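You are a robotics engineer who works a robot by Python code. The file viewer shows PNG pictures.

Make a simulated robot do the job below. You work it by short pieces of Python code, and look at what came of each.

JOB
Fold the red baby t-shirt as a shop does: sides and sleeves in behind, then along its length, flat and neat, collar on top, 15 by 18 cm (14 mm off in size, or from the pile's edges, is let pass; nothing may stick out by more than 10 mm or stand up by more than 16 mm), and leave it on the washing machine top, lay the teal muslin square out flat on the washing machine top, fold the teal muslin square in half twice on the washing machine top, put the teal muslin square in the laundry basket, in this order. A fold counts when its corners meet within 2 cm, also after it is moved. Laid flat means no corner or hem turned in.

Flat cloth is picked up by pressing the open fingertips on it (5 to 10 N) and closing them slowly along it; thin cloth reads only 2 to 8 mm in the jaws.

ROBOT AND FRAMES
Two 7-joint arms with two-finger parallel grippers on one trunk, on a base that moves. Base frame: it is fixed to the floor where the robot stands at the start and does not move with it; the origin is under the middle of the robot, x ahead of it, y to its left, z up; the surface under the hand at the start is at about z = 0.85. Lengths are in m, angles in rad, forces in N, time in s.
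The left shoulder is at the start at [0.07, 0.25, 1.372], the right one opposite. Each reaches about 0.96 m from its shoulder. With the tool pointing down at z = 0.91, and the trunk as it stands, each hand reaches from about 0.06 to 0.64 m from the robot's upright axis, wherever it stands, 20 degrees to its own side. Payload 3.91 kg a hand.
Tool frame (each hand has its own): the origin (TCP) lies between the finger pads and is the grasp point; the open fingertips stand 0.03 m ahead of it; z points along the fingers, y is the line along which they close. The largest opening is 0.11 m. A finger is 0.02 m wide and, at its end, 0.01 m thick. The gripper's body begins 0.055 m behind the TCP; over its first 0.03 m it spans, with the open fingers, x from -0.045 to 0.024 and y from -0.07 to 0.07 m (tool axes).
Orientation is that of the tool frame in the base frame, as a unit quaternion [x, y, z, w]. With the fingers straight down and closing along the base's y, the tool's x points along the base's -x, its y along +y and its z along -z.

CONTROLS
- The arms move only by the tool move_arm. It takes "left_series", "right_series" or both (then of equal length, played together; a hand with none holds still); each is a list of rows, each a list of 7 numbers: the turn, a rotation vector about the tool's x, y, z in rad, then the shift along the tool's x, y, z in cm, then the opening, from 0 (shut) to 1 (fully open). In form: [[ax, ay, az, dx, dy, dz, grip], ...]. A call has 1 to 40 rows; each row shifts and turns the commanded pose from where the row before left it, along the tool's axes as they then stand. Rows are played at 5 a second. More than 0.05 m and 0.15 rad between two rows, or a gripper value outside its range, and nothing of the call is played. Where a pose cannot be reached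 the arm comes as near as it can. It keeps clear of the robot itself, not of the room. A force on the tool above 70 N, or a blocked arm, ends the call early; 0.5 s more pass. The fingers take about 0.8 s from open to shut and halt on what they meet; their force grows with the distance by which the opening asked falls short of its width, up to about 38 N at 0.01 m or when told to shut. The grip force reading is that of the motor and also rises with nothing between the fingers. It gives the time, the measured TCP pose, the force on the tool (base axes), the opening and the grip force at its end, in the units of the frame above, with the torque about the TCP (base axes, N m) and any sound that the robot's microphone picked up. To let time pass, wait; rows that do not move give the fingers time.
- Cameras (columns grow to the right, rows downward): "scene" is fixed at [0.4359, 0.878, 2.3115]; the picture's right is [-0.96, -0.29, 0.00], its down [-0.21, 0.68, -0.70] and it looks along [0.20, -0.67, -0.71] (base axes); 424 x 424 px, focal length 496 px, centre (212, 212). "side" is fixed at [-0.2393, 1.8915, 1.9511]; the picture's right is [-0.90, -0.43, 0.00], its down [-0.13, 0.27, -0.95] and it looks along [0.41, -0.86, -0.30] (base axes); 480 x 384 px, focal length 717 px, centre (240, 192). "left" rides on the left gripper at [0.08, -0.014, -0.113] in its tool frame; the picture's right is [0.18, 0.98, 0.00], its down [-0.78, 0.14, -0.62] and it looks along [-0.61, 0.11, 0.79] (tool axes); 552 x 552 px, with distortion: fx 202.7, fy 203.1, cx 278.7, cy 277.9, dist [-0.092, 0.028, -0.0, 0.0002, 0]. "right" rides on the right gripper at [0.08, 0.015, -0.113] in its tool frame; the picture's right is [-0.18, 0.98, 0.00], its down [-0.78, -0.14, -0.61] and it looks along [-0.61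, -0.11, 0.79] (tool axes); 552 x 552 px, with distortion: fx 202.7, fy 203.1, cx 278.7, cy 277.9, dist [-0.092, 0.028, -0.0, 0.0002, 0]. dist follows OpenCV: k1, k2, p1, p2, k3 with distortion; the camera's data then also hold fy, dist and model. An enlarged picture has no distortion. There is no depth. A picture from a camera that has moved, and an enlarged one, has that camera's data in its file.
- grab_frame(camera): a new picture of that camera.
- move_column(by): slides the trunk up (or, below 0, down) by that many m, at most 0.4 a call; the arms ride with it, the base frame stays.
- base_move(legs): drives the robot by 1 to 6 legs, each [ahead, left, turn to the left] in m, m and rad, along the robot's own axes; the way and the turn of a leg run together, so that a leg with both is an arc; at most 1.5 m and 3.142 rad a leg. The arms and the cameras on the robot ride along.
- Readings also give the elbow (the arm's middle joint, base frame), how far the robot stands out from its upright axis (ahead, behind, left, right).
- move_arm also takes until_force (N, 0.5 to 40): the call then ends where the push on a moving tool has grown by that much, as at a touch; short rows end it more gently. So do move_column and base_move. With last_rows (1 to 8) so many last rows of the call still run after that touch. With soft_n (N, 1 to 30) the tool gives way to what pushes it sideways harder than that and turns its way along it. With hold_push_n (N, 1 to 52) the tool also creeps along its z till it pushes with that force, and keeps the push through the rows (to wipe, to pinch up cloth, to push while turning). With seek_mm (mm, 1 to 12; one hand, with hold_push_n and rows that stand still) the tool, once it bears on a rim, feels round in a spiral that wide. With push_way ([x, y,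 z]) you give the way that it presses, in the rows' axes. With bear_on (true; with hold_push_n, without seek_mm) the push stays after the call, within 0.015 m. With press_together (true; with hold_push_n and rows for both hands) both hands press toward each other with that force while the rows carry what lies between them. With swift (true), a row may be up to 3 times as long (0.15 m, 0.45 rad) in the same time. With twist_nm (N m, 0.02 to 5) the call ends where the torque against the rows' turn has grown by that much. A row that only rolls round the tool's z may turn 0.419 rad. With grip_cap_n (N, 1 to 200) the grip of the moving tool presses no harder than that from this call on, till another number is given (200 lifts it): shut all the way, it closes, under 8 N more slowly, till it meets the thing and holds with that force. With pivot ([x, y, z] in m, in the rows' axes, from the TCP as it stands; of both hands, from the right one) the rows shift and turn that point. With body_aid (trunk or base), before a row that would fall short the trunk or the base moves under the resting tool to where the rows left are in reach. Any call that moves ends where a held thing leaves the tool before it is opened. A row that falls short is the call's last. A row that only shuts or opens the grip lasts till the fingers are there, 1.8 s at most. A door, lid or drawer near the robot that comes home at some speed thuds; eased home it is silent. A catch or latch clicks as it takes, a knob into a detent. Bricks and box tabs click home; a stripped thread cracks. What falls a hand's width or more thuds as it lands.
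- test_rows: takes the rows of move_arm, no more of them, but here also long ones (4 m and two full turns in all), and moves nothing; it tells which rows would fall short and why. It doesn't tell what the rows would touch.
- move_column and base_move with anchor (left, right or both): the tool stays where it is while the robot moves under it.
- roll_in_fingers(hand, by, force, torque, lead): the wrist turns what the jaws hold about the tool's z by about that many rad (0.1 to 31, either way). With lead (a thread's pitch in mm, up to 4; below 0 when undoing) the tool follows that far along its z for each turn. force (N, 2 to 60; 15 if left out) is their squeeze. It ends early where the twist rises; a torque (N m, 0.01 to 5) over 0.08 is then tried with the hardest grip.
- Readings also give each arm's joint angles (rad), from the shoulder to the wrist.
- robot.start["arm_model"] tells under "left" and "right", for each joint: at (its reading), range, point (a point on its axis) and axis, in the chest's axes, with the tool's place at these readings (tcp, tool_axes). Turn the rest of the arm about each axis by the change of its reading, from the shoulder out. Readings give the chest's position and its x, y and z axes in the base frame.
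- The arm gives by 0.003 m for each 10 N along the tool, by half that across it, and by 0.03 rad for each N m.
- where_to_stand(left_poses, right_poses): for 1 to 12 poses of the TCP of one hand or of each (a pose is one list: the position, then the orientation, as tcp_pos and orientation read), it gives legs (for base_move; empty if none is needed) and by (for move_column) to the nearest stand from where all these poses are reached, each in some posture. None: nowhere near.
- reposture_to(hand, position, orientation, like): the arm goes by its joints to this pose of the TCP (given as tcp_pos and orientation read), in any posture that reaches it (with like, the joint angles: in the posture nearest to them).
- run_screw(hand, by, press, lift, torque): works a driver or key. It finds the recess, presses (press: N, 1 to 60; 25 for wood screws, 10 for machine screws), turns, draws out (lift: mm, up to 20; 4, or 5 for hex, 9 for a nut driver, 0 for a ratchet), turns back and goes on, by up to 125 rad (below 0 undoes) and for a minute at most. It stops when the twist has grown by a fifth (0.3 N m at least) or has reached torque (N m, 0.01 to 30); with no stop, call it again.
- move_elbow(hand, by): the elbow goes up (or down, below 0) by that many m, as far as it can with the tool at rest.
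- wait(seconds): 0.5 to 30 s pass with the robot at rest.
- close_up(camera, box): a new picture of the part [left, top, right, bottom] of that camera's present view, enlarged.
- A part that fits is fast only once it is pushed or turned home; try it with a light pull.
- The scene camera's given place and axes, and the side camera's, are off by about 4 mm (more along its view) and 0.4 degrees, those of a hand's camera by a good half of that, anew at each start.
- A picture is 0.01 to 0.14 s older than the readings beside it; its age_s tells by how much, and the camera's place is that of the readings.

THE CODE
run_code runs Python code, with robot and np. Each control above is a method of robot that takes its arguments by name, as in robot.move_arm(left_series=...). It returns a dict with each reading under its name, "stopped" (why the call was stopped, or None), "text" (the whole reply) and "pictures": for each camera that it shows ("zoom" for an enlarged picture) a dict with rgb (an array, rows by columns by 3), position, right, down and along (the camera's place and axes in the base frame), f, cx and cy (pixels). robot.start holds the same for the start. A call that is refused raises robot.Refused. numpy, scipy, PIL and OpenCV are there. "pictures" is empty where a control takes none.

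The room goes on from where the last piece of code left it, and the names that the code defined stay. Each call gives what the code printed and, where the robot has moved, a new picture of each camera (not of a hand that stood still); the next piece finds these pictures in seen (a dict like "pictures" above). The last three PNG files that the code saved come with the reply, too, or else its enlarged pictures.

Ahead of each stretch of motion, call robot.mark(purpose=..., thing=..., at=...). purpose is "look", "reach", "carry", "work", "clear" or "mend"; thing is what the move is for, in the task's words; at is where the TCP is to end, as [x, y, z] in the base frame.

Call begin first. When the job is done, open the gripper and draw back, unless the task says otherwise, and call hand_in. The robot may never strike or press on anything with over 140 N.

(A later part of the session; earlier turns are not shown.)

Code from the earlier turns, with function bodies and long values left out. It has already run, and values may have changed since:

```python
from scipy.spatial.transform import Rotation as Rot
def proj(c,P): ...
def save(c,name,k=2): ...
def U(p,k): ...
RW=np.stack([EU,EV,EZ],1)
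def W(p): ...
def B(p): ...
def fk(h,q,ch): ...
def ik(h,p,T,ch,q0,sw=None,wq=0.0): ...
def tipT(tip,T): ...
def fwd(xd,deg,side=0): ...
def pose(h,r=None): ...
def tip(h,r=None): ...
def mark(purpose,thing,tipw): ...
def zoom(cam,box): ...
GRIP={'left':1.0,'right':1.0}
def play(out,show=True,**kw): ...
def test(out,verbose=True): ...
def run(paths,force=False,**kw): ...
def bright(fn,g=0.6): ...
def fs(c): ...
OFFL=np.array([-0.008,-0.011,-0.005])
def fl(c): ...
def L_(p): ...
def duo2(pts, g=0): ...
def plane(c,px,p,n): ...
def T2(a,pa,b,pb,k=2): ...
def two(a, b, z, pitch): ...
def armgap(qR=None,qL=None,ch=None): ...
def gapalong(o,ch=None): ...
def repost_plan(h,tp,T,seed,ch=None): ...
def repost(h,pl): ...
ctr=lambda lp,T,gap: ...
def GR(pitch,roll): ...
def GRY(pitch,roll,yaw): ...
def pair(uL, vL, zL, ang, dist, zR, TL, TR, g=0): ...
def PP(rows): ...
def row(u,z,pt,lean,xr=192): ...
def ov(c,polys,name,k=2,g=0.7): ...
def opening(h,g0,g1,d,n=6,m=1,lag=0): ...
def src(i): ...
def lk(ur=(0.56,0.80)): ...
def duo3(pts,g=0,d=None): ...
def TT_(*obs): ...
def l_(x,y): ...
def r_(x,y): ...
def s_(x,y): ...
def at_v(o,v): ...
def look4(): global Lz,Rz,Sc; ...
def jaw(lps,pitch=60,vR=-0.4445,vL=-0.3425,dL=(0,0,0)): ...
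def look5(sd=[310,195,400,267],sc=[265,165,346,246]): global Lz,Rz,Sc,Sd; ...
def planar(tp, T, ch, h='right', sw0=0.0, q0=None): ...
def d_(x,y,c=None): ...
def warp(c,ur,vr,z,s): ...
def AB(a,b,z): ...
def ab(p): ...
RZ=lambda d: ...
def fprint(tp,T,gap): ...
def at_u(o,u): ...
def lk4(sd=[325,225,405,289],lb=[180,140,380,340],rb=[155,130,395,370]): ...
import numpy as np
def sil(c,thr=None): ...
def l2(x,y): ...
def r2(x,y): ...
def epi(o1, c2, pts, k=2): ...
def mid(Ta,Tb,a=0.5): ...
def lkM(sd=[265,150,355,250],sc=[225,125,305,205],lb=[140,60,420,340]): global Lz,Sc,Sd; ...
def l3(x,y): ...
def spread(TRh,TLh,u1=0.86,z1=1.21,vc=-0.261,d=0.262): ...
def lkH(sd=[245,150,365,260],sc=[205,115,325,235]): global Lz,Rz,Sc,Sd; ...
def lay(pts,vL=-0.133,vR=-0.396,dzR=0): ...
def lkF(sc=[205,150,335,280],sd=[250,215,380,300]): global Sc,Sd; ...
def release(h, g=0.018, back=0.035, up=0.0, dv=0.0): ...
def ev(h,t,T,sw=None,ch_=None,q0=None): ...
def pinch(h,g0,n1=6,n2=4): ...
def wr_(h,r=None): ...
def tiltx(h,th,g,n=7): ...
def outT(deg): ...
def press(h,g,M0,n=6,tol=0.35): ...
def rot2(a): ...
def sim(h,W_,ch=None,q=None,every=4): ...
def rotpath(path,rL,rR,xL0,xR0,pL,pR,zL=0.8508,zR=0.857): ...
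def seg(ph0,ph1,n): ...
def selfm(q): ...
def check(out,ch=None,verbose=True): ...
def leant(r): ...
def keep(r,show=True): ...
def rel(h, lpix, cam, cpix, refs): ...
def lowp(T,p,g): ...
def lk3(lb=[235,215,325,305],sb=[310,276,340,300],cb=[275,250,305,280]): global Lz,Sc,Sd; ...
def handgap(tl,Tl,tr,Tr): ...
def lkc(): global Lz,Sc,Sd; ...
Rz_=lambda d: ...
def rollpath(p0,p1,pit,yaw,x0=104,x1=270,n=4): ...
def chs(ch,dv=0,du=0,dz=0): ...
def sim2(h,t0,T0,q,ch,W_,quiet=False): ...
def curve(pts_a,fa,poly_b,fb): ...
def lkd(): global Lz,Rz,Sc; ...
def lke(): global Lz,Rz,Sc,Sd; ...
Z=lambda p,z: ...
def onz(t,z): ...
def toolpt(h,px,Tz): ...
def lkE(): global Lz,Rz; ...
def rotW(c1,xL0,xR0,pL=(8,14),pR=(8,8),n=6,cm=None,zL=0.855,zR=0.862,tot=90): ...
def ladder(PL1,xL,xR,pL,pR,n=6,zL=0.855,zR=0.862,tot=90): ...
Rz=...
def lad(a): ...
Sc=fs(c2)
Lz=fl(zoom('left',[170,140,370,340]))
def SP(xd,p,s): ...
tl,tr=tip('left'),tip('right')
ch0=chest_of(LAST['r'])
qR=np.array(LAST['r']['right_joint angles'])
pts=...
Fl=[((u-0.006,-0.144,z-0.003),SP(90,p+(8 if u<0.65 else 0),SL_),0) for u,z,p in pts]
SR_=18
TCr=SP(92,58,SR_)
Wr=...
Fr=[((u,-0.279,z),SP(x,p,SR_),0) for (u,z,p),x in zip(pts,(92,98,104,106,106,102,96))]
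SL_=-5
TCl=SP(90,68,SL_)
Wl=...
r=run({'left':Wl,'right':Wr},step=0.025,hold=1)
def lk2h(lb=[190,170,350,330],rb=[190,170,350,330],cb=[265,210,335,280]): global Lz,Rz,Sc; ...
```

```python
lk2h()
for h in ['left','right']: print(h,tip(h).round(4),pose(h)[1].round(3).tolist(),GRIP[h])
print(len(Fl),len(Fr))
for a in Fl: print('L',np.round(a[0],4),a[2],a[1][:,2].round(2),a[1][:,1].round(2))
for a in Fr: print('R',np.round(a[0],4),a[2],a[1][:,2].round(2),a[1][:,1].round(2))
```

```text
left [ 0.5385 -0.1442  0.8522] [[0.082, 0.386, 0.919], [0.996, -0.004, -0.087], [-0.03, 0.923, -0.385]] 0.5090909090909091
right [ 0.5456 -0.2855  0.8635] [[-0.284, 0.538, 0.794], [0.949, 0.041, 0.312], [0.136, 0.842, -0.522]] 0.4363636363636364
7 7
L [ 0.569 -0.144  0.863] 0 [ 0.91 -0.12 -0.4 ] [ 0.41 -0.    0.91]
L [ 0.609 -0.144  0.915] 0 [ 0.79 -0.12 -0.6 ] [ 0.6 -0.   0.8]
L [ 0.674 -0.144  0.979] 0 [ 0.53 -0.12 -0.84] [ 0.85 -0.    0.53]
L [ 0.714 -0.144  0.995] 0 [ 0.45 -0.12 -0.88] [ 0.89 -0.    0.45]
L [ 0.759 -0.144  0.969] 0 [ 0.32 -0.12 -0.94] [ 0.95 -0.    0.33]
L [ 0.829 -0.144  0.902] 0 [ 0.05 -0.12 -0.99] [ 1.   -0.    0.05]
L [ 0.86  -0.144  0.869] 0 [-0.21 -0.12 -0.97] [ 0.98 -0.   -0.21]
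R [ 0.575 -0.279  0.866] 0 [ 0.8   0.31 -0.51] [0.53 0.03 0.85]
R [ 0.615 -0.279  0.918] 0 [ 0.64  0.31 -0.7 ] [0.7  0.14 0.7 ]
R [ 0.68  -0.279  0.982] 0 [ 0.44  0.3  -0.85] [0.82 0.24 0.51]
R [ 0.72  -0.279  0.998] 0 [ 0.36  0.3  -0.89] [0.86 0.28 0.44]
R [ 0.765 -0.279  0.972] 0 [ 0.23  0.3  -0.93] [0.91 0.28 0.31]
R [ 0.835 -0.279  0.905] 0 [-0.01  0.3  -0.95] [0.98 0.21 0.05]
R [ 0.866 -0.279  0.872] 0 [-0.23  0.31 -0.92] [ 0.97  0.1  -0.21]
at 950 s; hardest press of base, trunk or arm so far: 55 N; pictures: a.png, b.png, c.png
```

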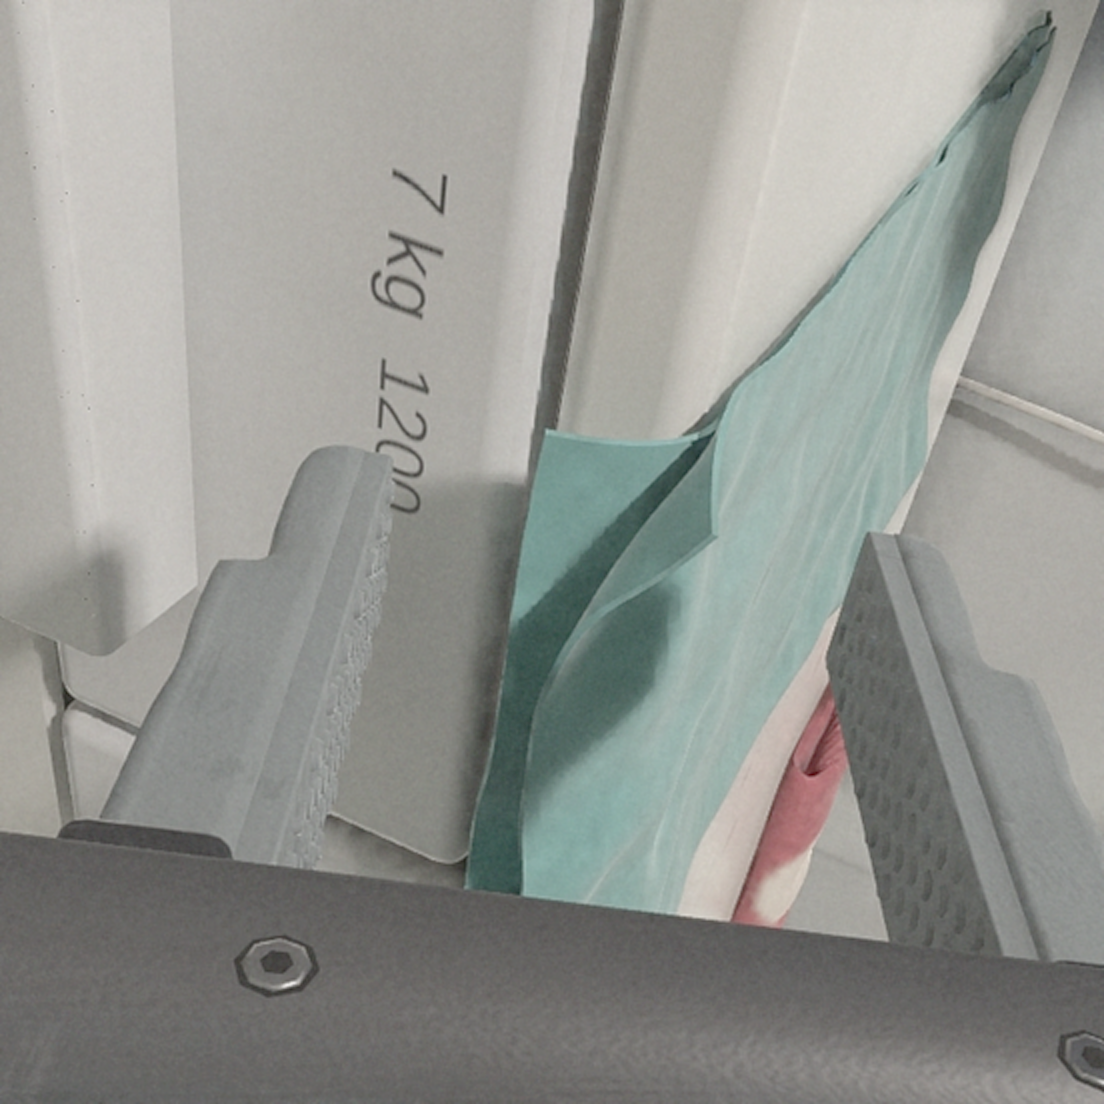

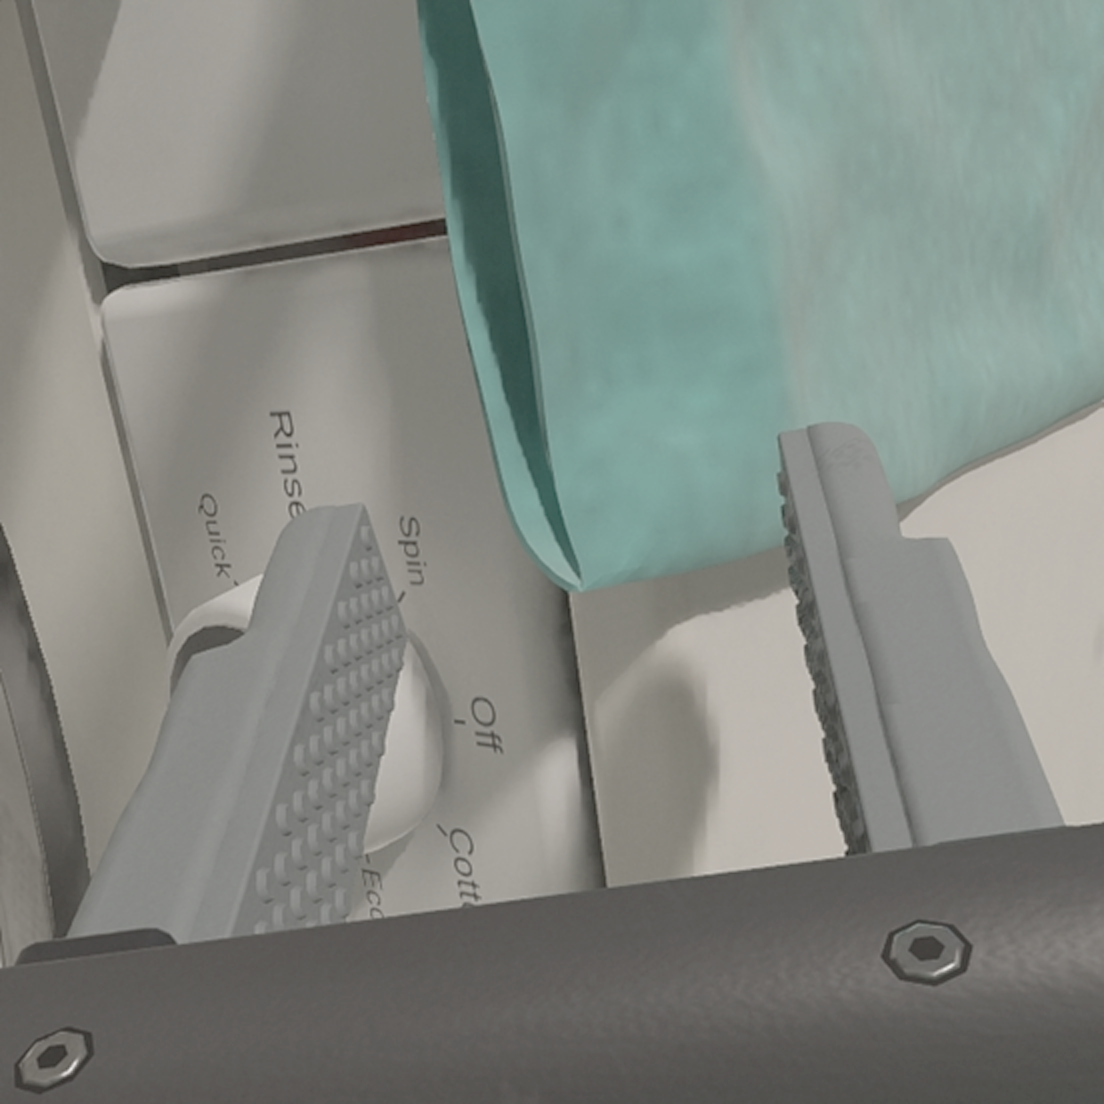

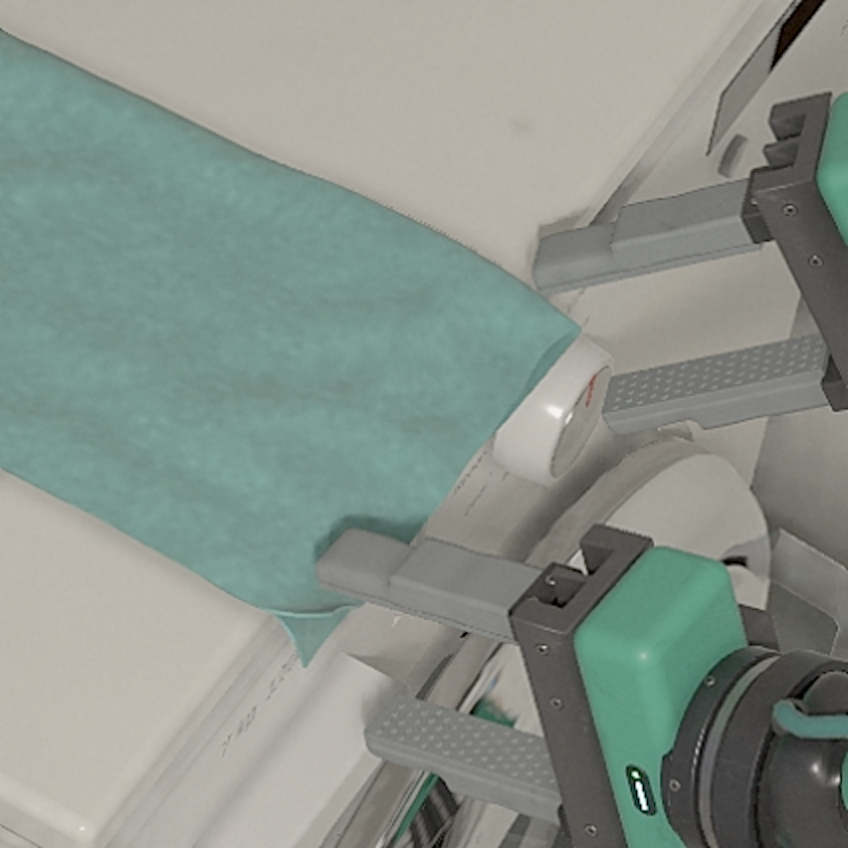

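```python
print('bottom NL',TT_(l2(547,430),s_(305,666)))
print('fold',TT_(r2(582,590),s_(581,330)))
print('top NL', TT_(l2(717,535),s_(300,615)))
# where the jaws close, projected in pictures
```

```text
bottom NL (array([ 0.5493, -0.1203,  0.8452]), array([1.3, 1.3]))
fold (array([ 0.5438, -0.2879,  0.856 ]), array([3.7, 3.7]))
top NL (array([ 0.5531, -0.1244,  0.8664]), array([4.4, 4.4]))
at 950 s; hardest press of base, trunk or arm so far: 55 N; pictures: none, as the robot has not moved
```

```python
mark('reach','near corners of the teal muslin square',(0.572,-0.144,0.85))
r=run({'left':[lowp(TCl,(0.540,-0.143,0.8235),0.056),lowp(TCl,(0.564,-0.143,0.823),0.056)],
       'right':[lowp(TCr,(0.540,-0.284,0.834),0.047),lowp(TCr,(0.566,-0.277,0.832),0.046)]},step=0.012,hold=1)
for h in ['left','right']: print(h,tip(h).round(4))
lk2h()
```

```text
chk left 5 err 0.0000 marg [0.44 0.4  2.13 0.57 1.42 1.68 2.62] end sw -0.67 {'top': 0.069}
 chk right 5 err 0.0000 marg [0.45 0.41 2.21 0.44 2.7  1.6  1.33] end sw -0.52 {'wall': 0.07, 'top': 0.056}
t 951.2 stopped None stand [ 0.2101 -0.2248  0.0236  1.3682]
  left tip [ 0.5751 -0.1428  0.8484] z [ 0.92 -0.09 -0.37] x [ 0.08  1.   -0.04] F [ 0.5 -0.2 -0.1] gap 0.0571 gf 0.0
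     q [-0.64  0.01 -0.43  1.92 -1.32 -0.32 -0.38] elb [0.047 0.018 1.038] sw -0.69 {'top': 0.071}
  right tip [ 0.5779 -0.2754  0.8513] z [ 0.8   0.3  -0.51] x [-0.28  0.95  0.13] F [-0.1 -1.5  0.1] gap 0.0449 gf 0.0
     q [-0.64 -0.01 -0.35  2.03 -0.16 -0.39  1.66] elb [ 0.06  -0.466  1.037] sw -0.56 {'wall': 0.08, 'top': 0.06}
left [ 0.5751 -0.1428  0.8484]
right [ 0.5779 -0.2754  0.8513]
at 951 s; hardest press of base, trunk or arm so far: 55 N; pictures: scene, right, left, side, a.png, b.png, c.png
```

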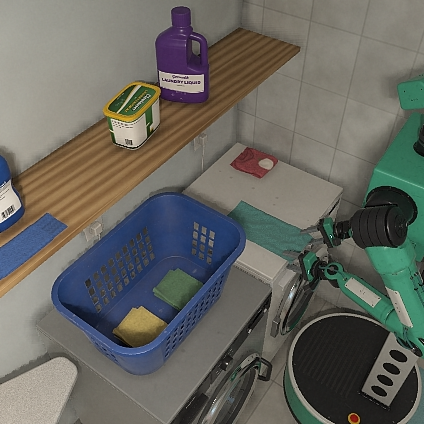

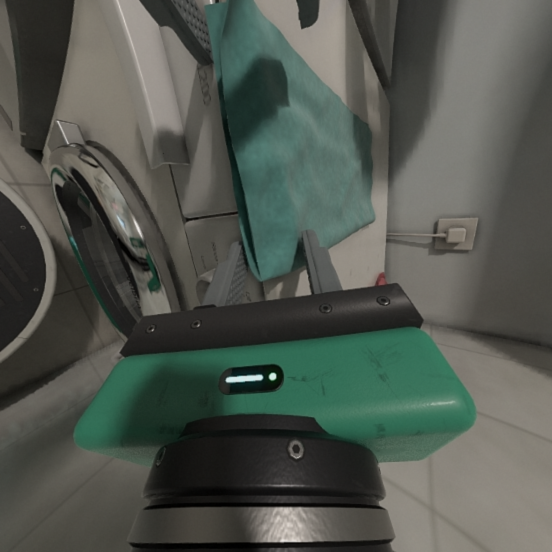

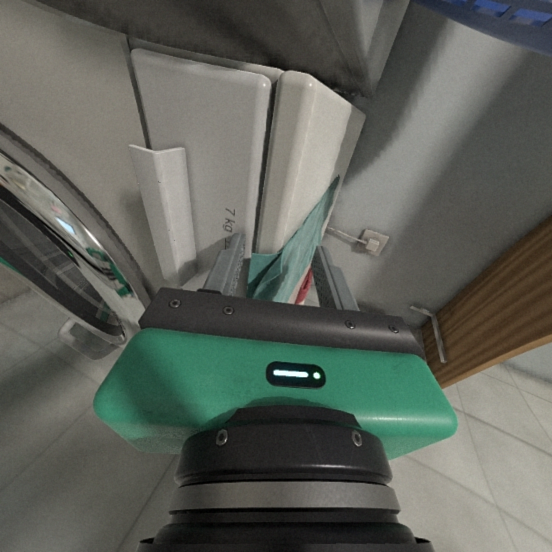

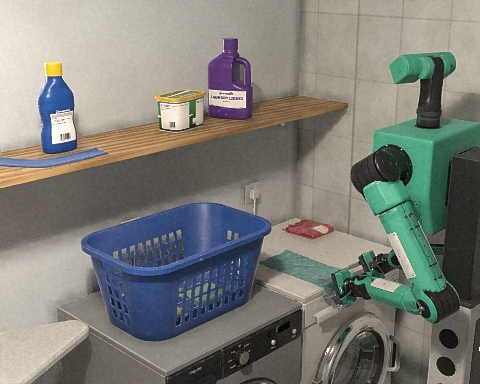

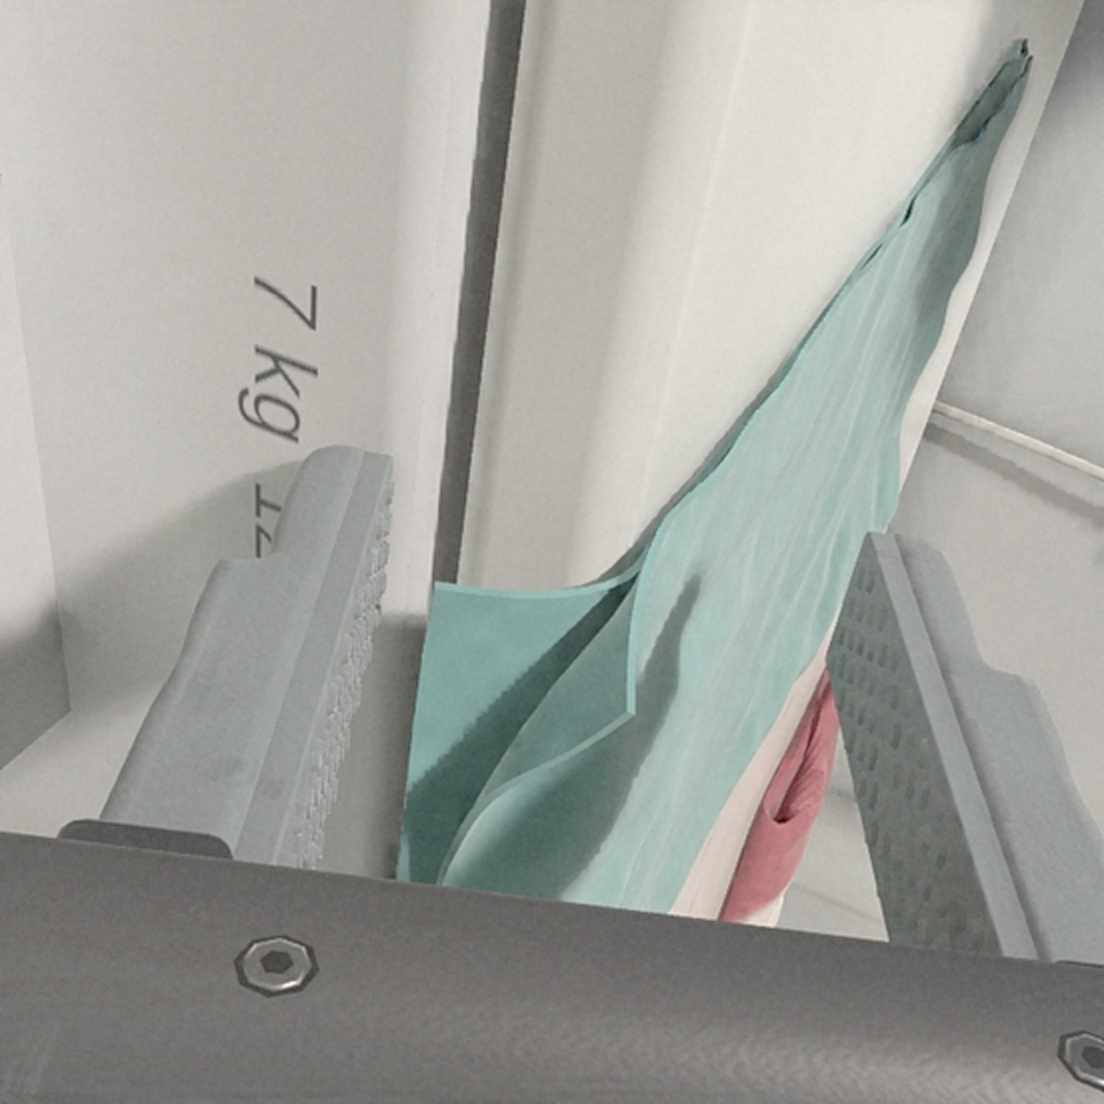

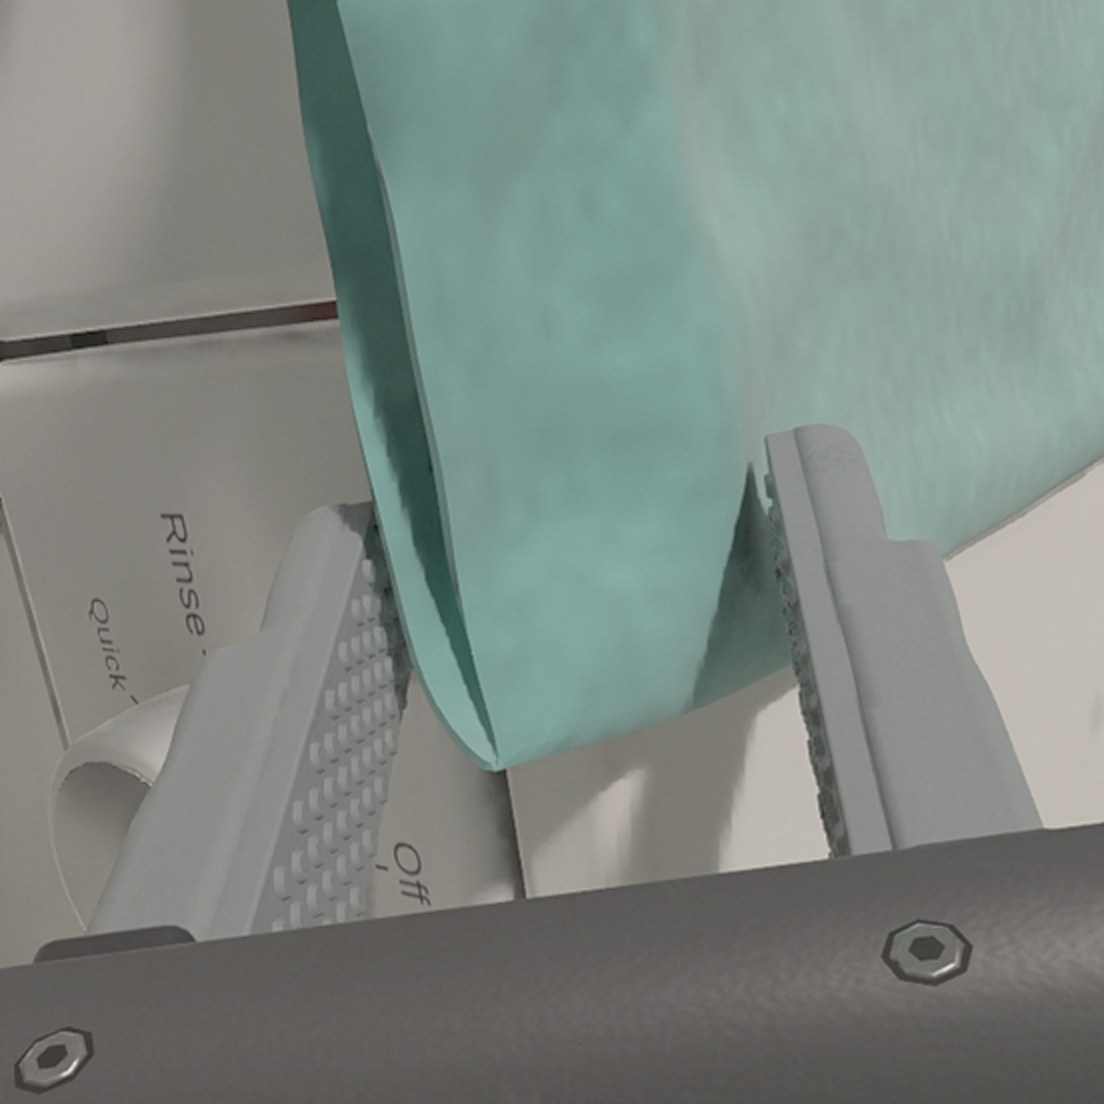

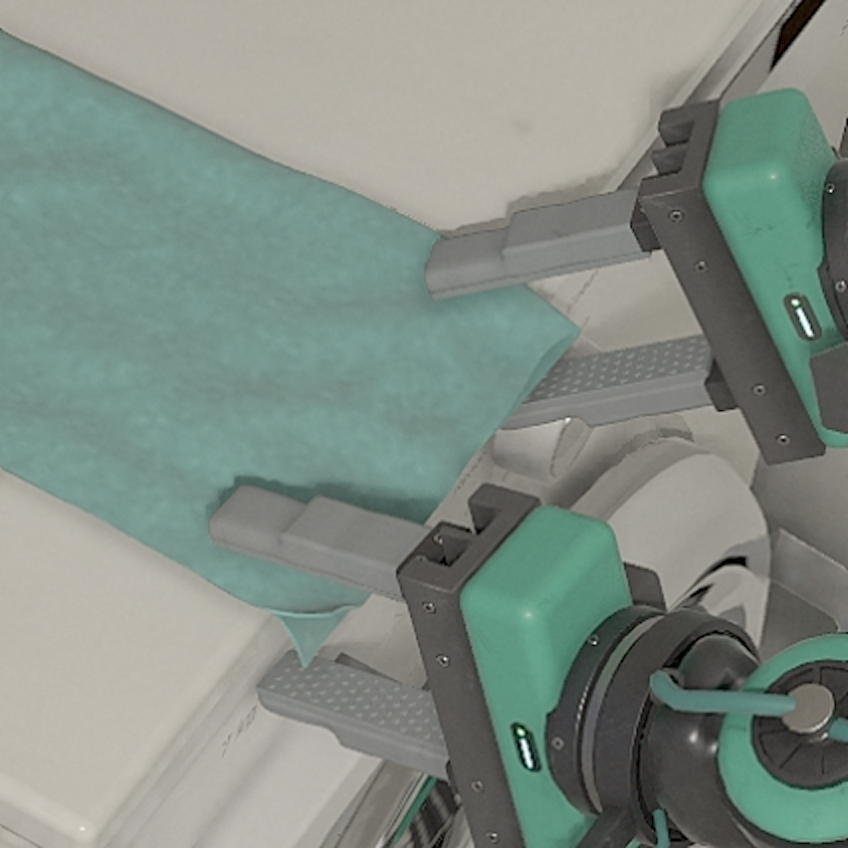

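```python
def camat(c,h,t1,T1):
    # same hand camera, with the tool at tip t1 / T1 (W frame)
    T0=pose(h)[1];t0=tip(h);Rr=T1@T0.T;off=(-OFFL if h=='left' else 0*OFFL)
    c2=dict(c)
    for k in ('right','down','along'): c2[k]=RW@(Rr@(RW.T@c[k]))
    c2['position']=B(t1+off+Rr@(W(c['position'])-off-t0));return c2
Tp=Rot.from_matrix(np.array([[0.082, 0.386, 0.919], [0.996, -0.004, -0.087], [-0.03, 0.923, -0.385]])).as_matrix()
Lp=camat(Lz,'left',np.array([0.5385,-0.1442,0.8522]),Tp)
for nm,a,b in [('bottom',(547,430),(435,582)),('top',(717,535),(635,712))]:
    P,e=TT_((Lp,*U(a,2)),l2(*b));P=P+OFFL;print(nm,P.round(4),e,(pose('left')[1].T@(P-tip('left'))*1000).round(1))
Tp=Rot.from_matrix(np.array([[-0.284, 0.538, 0.794], [0.949, 0.041, 0.312], [0.136, 0.842, -0.522]])).as_matrix()
Rp=camat(Rz,'right',np.array([0.5456,-0.2855,0.8635]),Tp)
P,e=TT_((Rp,*U((582,590),2)),r2(499,770));print(P,e,(pose('right')[1].T@(P-tip('right'))*1000).round(1))
# finger corner projections
for h,c,g in [('left',Lz,0.0571),('right',Rz,0.0449)]:
    T=pose(h)[1];t=tip(h)+(-OFFL if h=='left' else 0)
    for l in [(0.01,-g/2,0),(-0.01,-g/2,0),(0.01,g/2,0),(-0.01,g/2,0)]:
        print(h,l,(np.array(proj(c,B(t+T@np.array(l))))*2).round(0))
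```

```text
bottom [ 0.557  -0.1429  0.8345] [0.2 0.2] [ -1.1 -19.7 -11.5]
top [ 0.5536 -0.1462  0.8614] [0. 0.] [ -5.6   4.  -24.3]
[ 0.5442 -0.2899  0.8588] [0.5 0.5] [ -3.5 -11.9 -35.4]
left (0.01, -0.02855, 0) [378. 436.]
left (-0.01, -0.02855, 0) [366. 585.]
left (0.01, 0.02855, 0) [859. 515.]
left (-0.01, 0.02855, 0) [814. 653.]
right (0.01, -0.02245, 0) [409. 507.]
right (-0.01, -0.02245, 0) [451. 646.]
right (0.01, 0.02245, 0) [788. 444.]
right (-0.01, 0.02245, 0) [804. 592.]
at 951 s; hardest press of base, trunk or arm so far: 55 N; pictures: none, as the robot has not moved
```

```python
refs=[((0.01,-0.0285,0),(257,692)),((-0.01,-0.0285,0),(291,650))]
T=pose('left')[1];t=tip('left')-OFFL
for l,px in refs+[((0.01,0.0285,0),0)]: print(l,(np.array(proj(Sc,B(t+T@np.array(l))))*2).round(0),px)
print(rel('left',(435,582),Sc,(305,666),refs))
print(rel('left',(635,712),Sc,(300,615),refs))
c=zoom('scene',[283,252,303,272]);save(c,'c.png',2);bright('c.png',0.6)
d=zoom('side',[315,265,375,315]);save(d,'b.png',2);bright('b.png',0.6)
```

```text
(0.01, -0.0285, 0) [236. 661.] (257, 692)
(-0.01, -0.0285, 0) [273. 621.] (291, 650)
(0.01, 0.0285, 0) [194. 523.] 0
(array([ 0.5532, -0.1396,  0.8361]), array([  1.8, -19.6, -15.9]), array([0., 0.]))
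(array([ 0.5553, -0.1425,  0.8599]), array([ -1.7,   3.3, -22.6]), array([4.3, 4.3]))
at 951 s; hardest press of base, trunk or arm so far: 55 N; pictures: c.png, b.png
```

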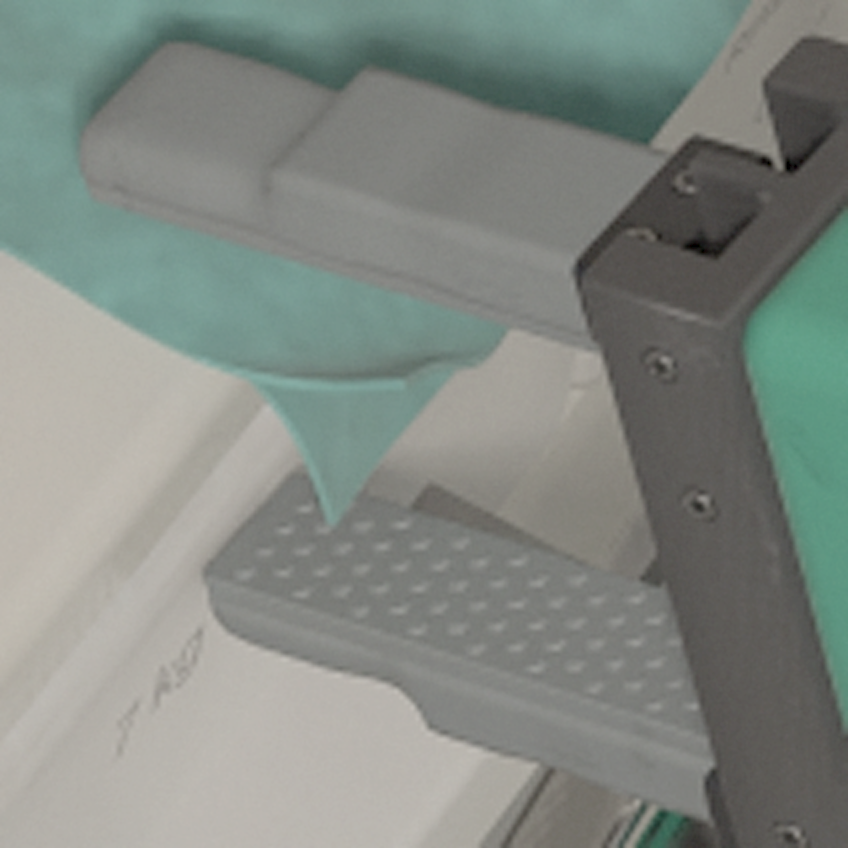

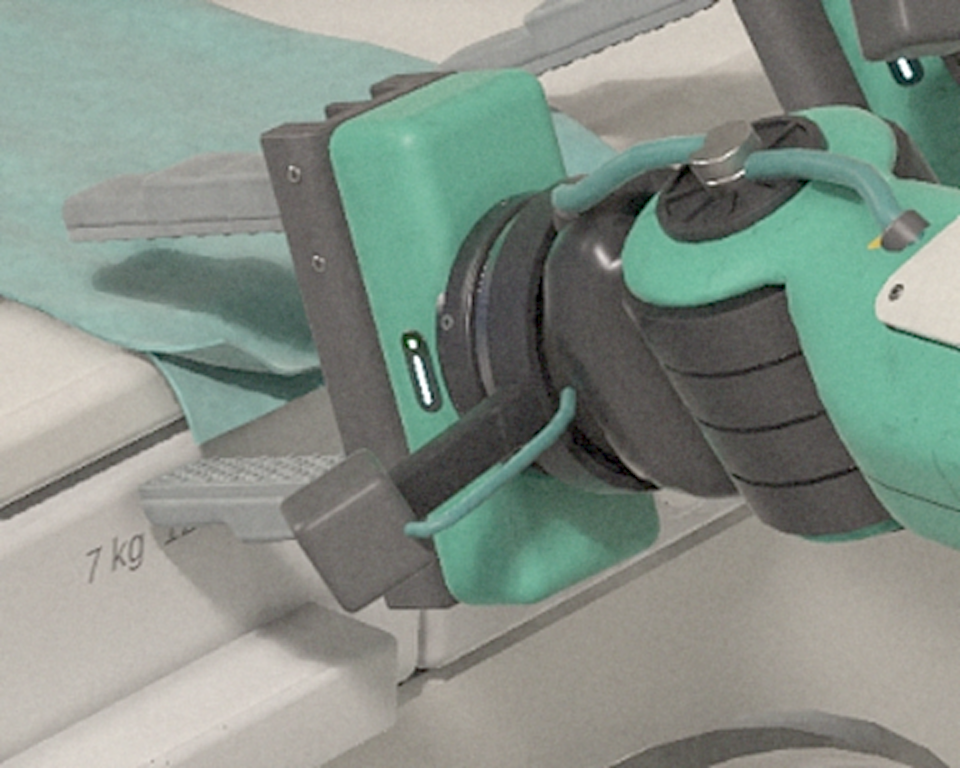

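```python
mark('reach','near corners of the teal muslin square',(0.566,-0.149,0.86))
r=run({'left':[lowp(TCl,(0.565,-0.148,0.828),0.052),lowp(TCl,(0.560,-0.149,0.836),0.044),lowp(TCl,(0.556,-0.149,0.843),0.037),lowp(TCl,(0.556,-0.149,0.847),0.033)],
       'right':[lowp(TCr,(0.566,-0.277,0.834),0.045),lowp(TCr,(0.563,-0.277,0.839),0.040),lowp(TCr,(0.561,-0.277,0.844),0.035),lowp(TCr,(0.561,-0.277,0.847),0.032)]},step=0.006,hold=1)
lk2h(cb=[275,220,325,270])
```

```text
chk left 6 err 0.0000 marg [0.48 0.4  2.11 0.55 1.54 1.67 2.59] end sw -0.75 {'top': 0.068}
 chk right 6 err 0.0000 marg [0.49 0.4  2.21 0.45 2.71 1.6  1.34] end sw -0.56 {'top': 0.057}
t 952.5 stopped None stand [ 0.2101 -0.2248  0.0236  1.3687]
  left tip [ 0.5618 -0.1492  0.8626] z [ 0.92 -0.09 -0.37] x [ 0.08  1.   -0.03] F [ 0.2 -0.2 -0.3] gap 0.0331 gf 0.1
     q [-0.68  0.   -0.45  1.96 -1.35 -0.33 -0.38] elb [0.033 0.013 1.048] sw -0.77 {}
  right tip [ 0.5695 -0.277   0.8609] z [ 0.8   0.31 -0.51] x [-0.28  0.95  0.14] F [ 0.1 -1.8  0.2] gap 0.0296 gf 0.0
     q [-0.66  0.02 -0.36  2.07 -0.17 -0.41  1.69] elb [ 0.054 -0.475  1.042] sw -0.56 {'wall': 0.075, 'top': 0.07}
at 953 s; hardest press of base, trunk or arm so far: 55 N; pictures: scene, right, left, side, a.png, b.png, c.png
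```

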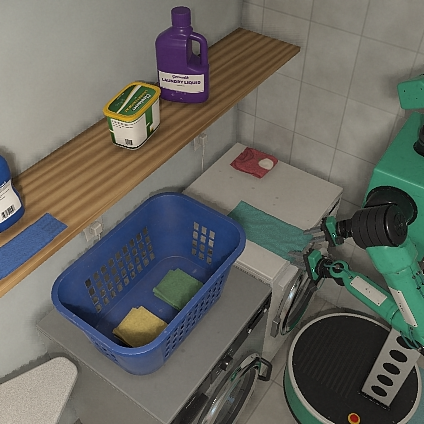

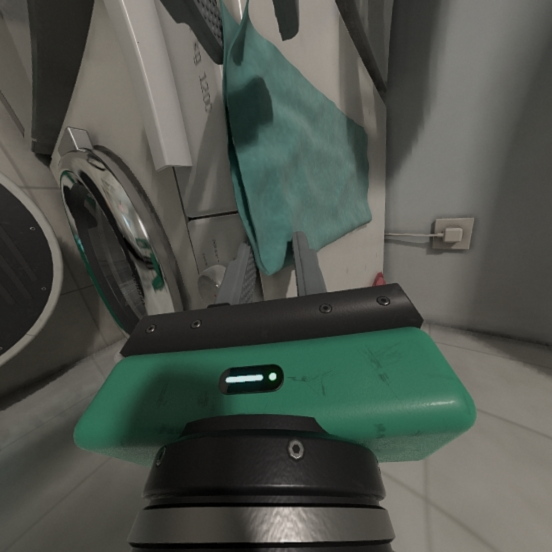

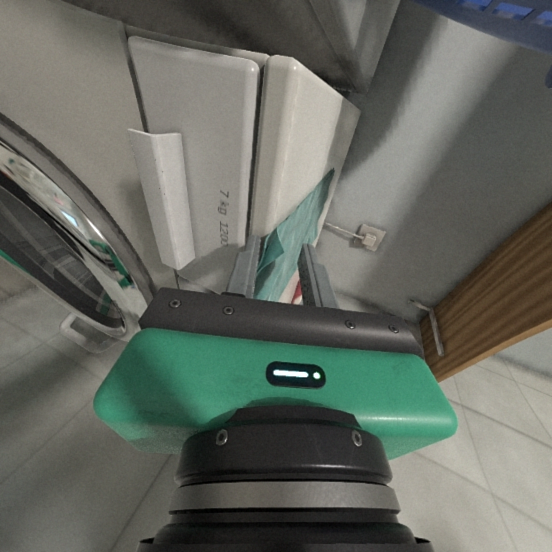

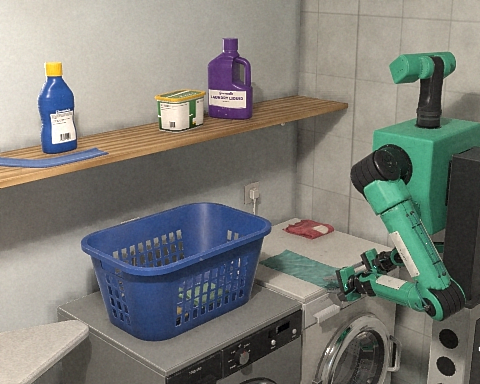

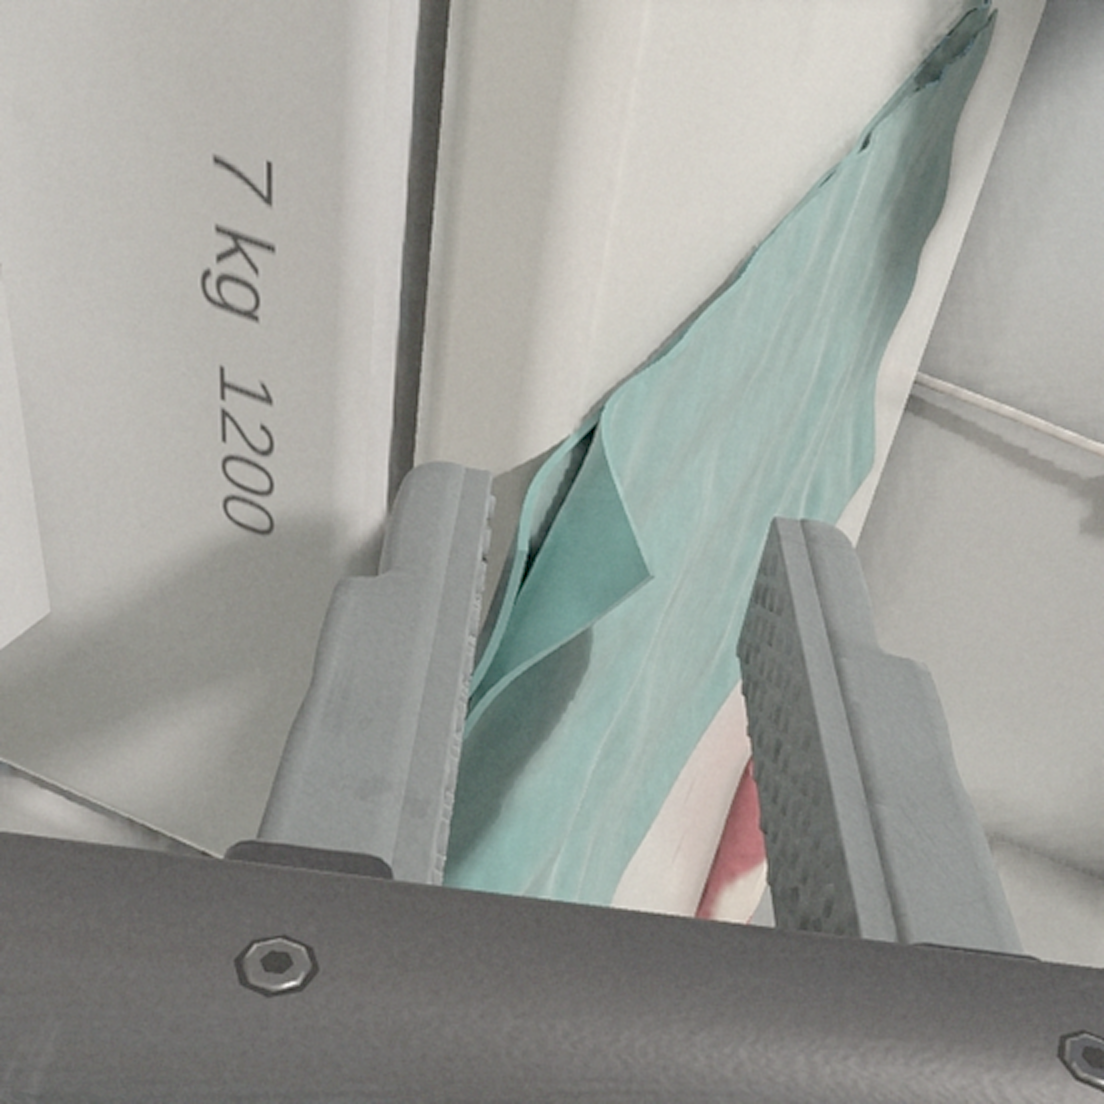

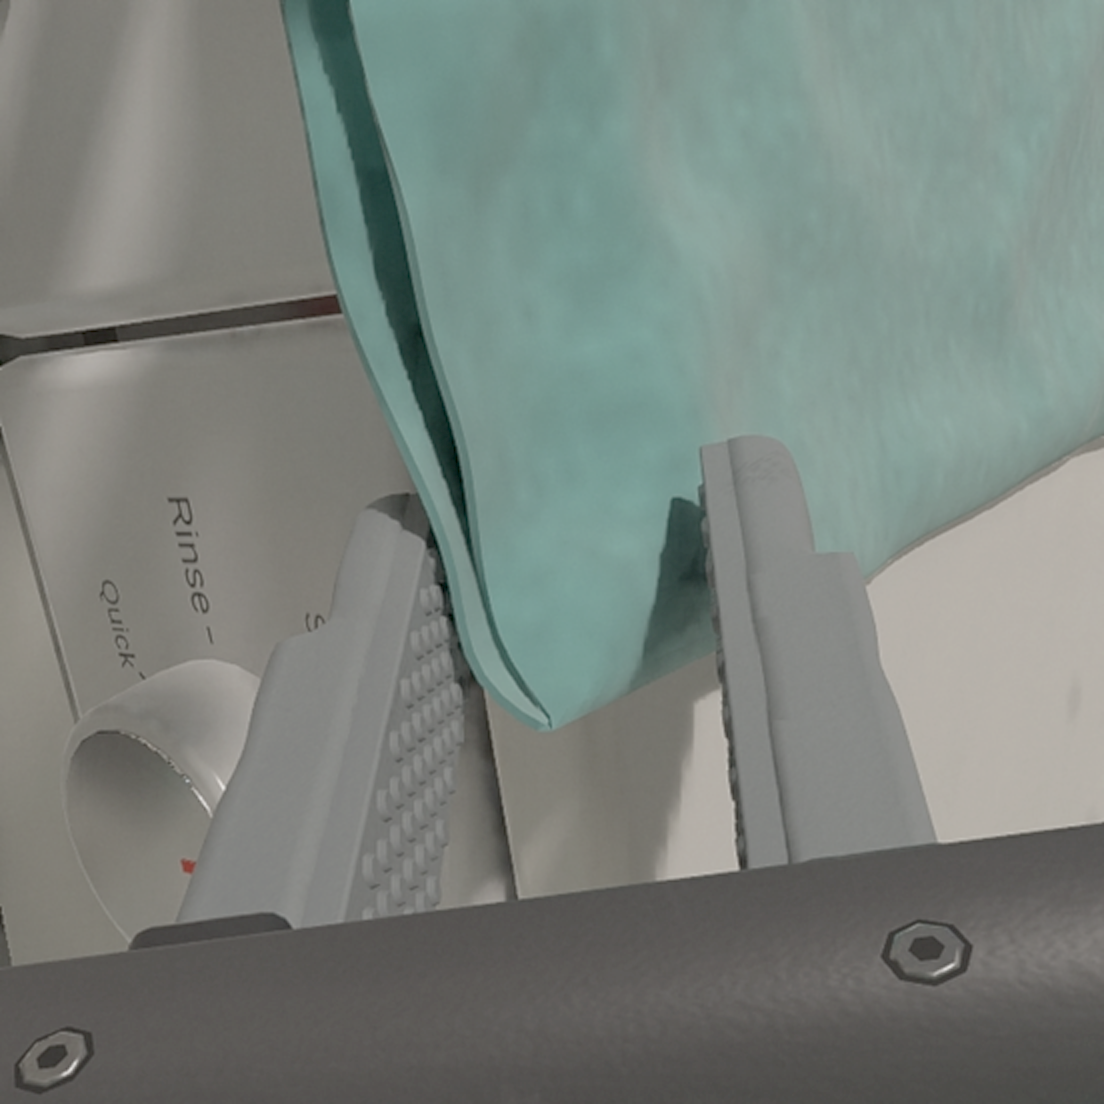

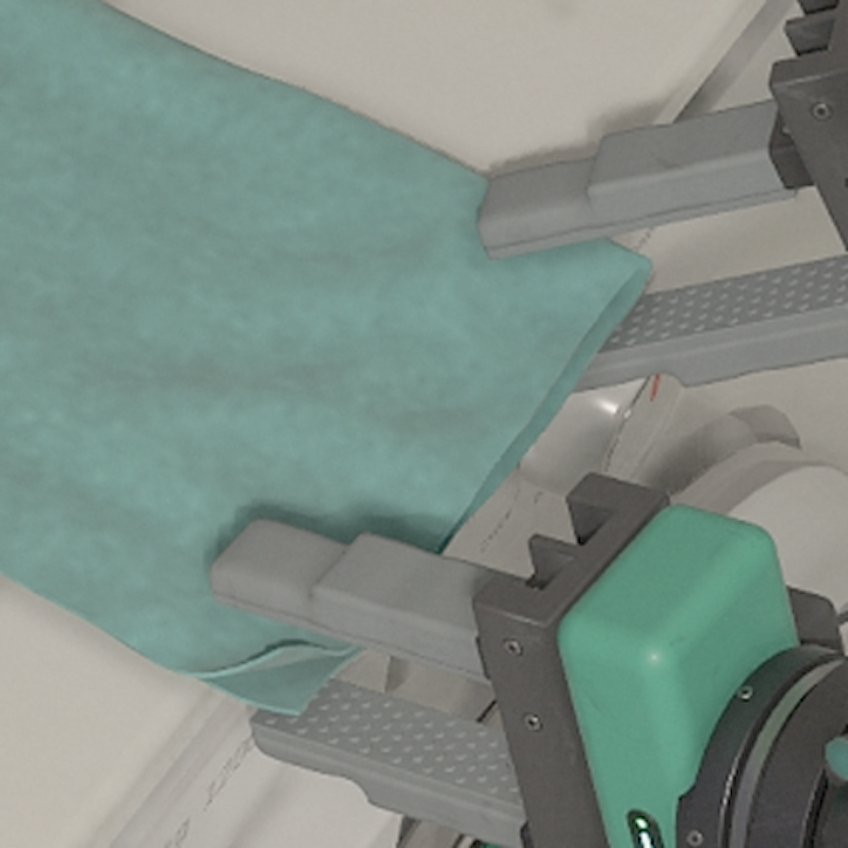

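```python
g=0.0331
refs=[((0.01,-g/2,0),(252,712)),((0.01,g/2,0),(213,595))]
for nm,a,b in [('top',(652,577),(298,645)),('rootL',(605,405),(190,675)),('bottom',(522,545),(302,714)),('rootR',(480,705),(352,650))]:
    print(nm,rel('left',a,Sc,b,refs))
print(rel('right',(550,728),Sc,(652,262),[((0.01,0.0148,0),(490,257))]))
```

```text
top (array([ 0.5494, -0.1419,  0.8717]), array([  6. ,   3.8, -15.5]), array([0.6, 0.6]))
rootL (array([ 0.5692, -0.1342,  0.856 ]), array([15.8, -3.4,  8. ]), array([0.6, 0.6]))
bottom (array([ 0.5428, -0.1378,  0.8581]), array([  9.9, -11.3, -16.8]), array([1., 1.]))
rootR (array([ 0.5432, -0.1619,  0.8559]), array([-14. , -13.1, -13.6]), array([1.1, 1.1]))
(array([ 0.5445, -0.2904,  0.8696]), array([ -4.4,  -6.3, -28.7]), array([1.3, 1.3]))
at 953 s; hardest press of base, trunk or arm so far: 55 N; pictures: none, as the robot has not moved
```

```python
Lr=[((0.561,-0.150,0.849),0.030),((0.565,-0.150,0.850),0.026),((0.565,-0.150,0.852),0.020),((0.565,-0.149,0.854),0.015),((0.565,-0.147,0.856),0.009),((0.565,-0.144,0.858),0.003)]+[((0.565,-0.144,0.859),0.0)]*4
Rr=[((0.564,-0.277,0.849),0.028),((0.567,-0.277,0.850),0.024),((0.567,-0.277,0.853),0.019),((0.568,-0.277,0.856),0.014),((0.568,-0.277,0.859),0.008),((0.568,-0.277,0.861),0.003)]+[((0.568,-0.277,0.862),0.0)]*4
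o={'left':[(tipT(lowp(TCl,p,g)[0],TCl),TCl,g) for p,g in Lr],'right':[(tipT(lowp(TCr,p,g)[0],TCr),TCr,g) for p,g in Rr]}
if check(o) and test(o,False): r=play(o)
lk2h(cb=[275,220,325,270])
```

```text
 chk left 10 err 0.0000 marg [0.49 0.41 2.1  0.56 1.56 1.66 2.57] end sw -0.72 {}
 chk right 10 err 0.0000 marg [0.49 0.41 2.2  0.44 2.69 1.59 1.31] end sw -0.55 {'top': 0.064}
t 955.1 stopped None stand [ 0.2101 -0.2248  0.0236  1.3687]
  left tip [ 0.5657 -0.1444  0.8587] z [ 0.92 -0.09 -0.38] x [ 0.08  1.   -0.04] F [-0.1 -0.6  0.3] gap 0.0026 gf 38.1
     q [-0.67  0.01 -0.44  1.96 -1.3  -0.33 -0.41] elb [0.038 0.019 1.045] sw -0.73 {}
  right tip [ 0.5685 -0.2769  0.8621] z [ 0.8   0.31 -0.51] x [-0.28  0.95  0.14] F [ 0.5 -0.5  1.1] gap 0.0026 gf 38.5
     q [-0.67  0.   -0.36  2.07 -0.18 -0.4   1.68] elb [ 0.052 -0.472  1.043] sw -0.58 {'wall': 0.079, 'top': 0.071}
at 955 s; hardest press of base, trunk or arm so far: 55 N; pictures: scene, right, left, side, a.png, b.png, c.png
```

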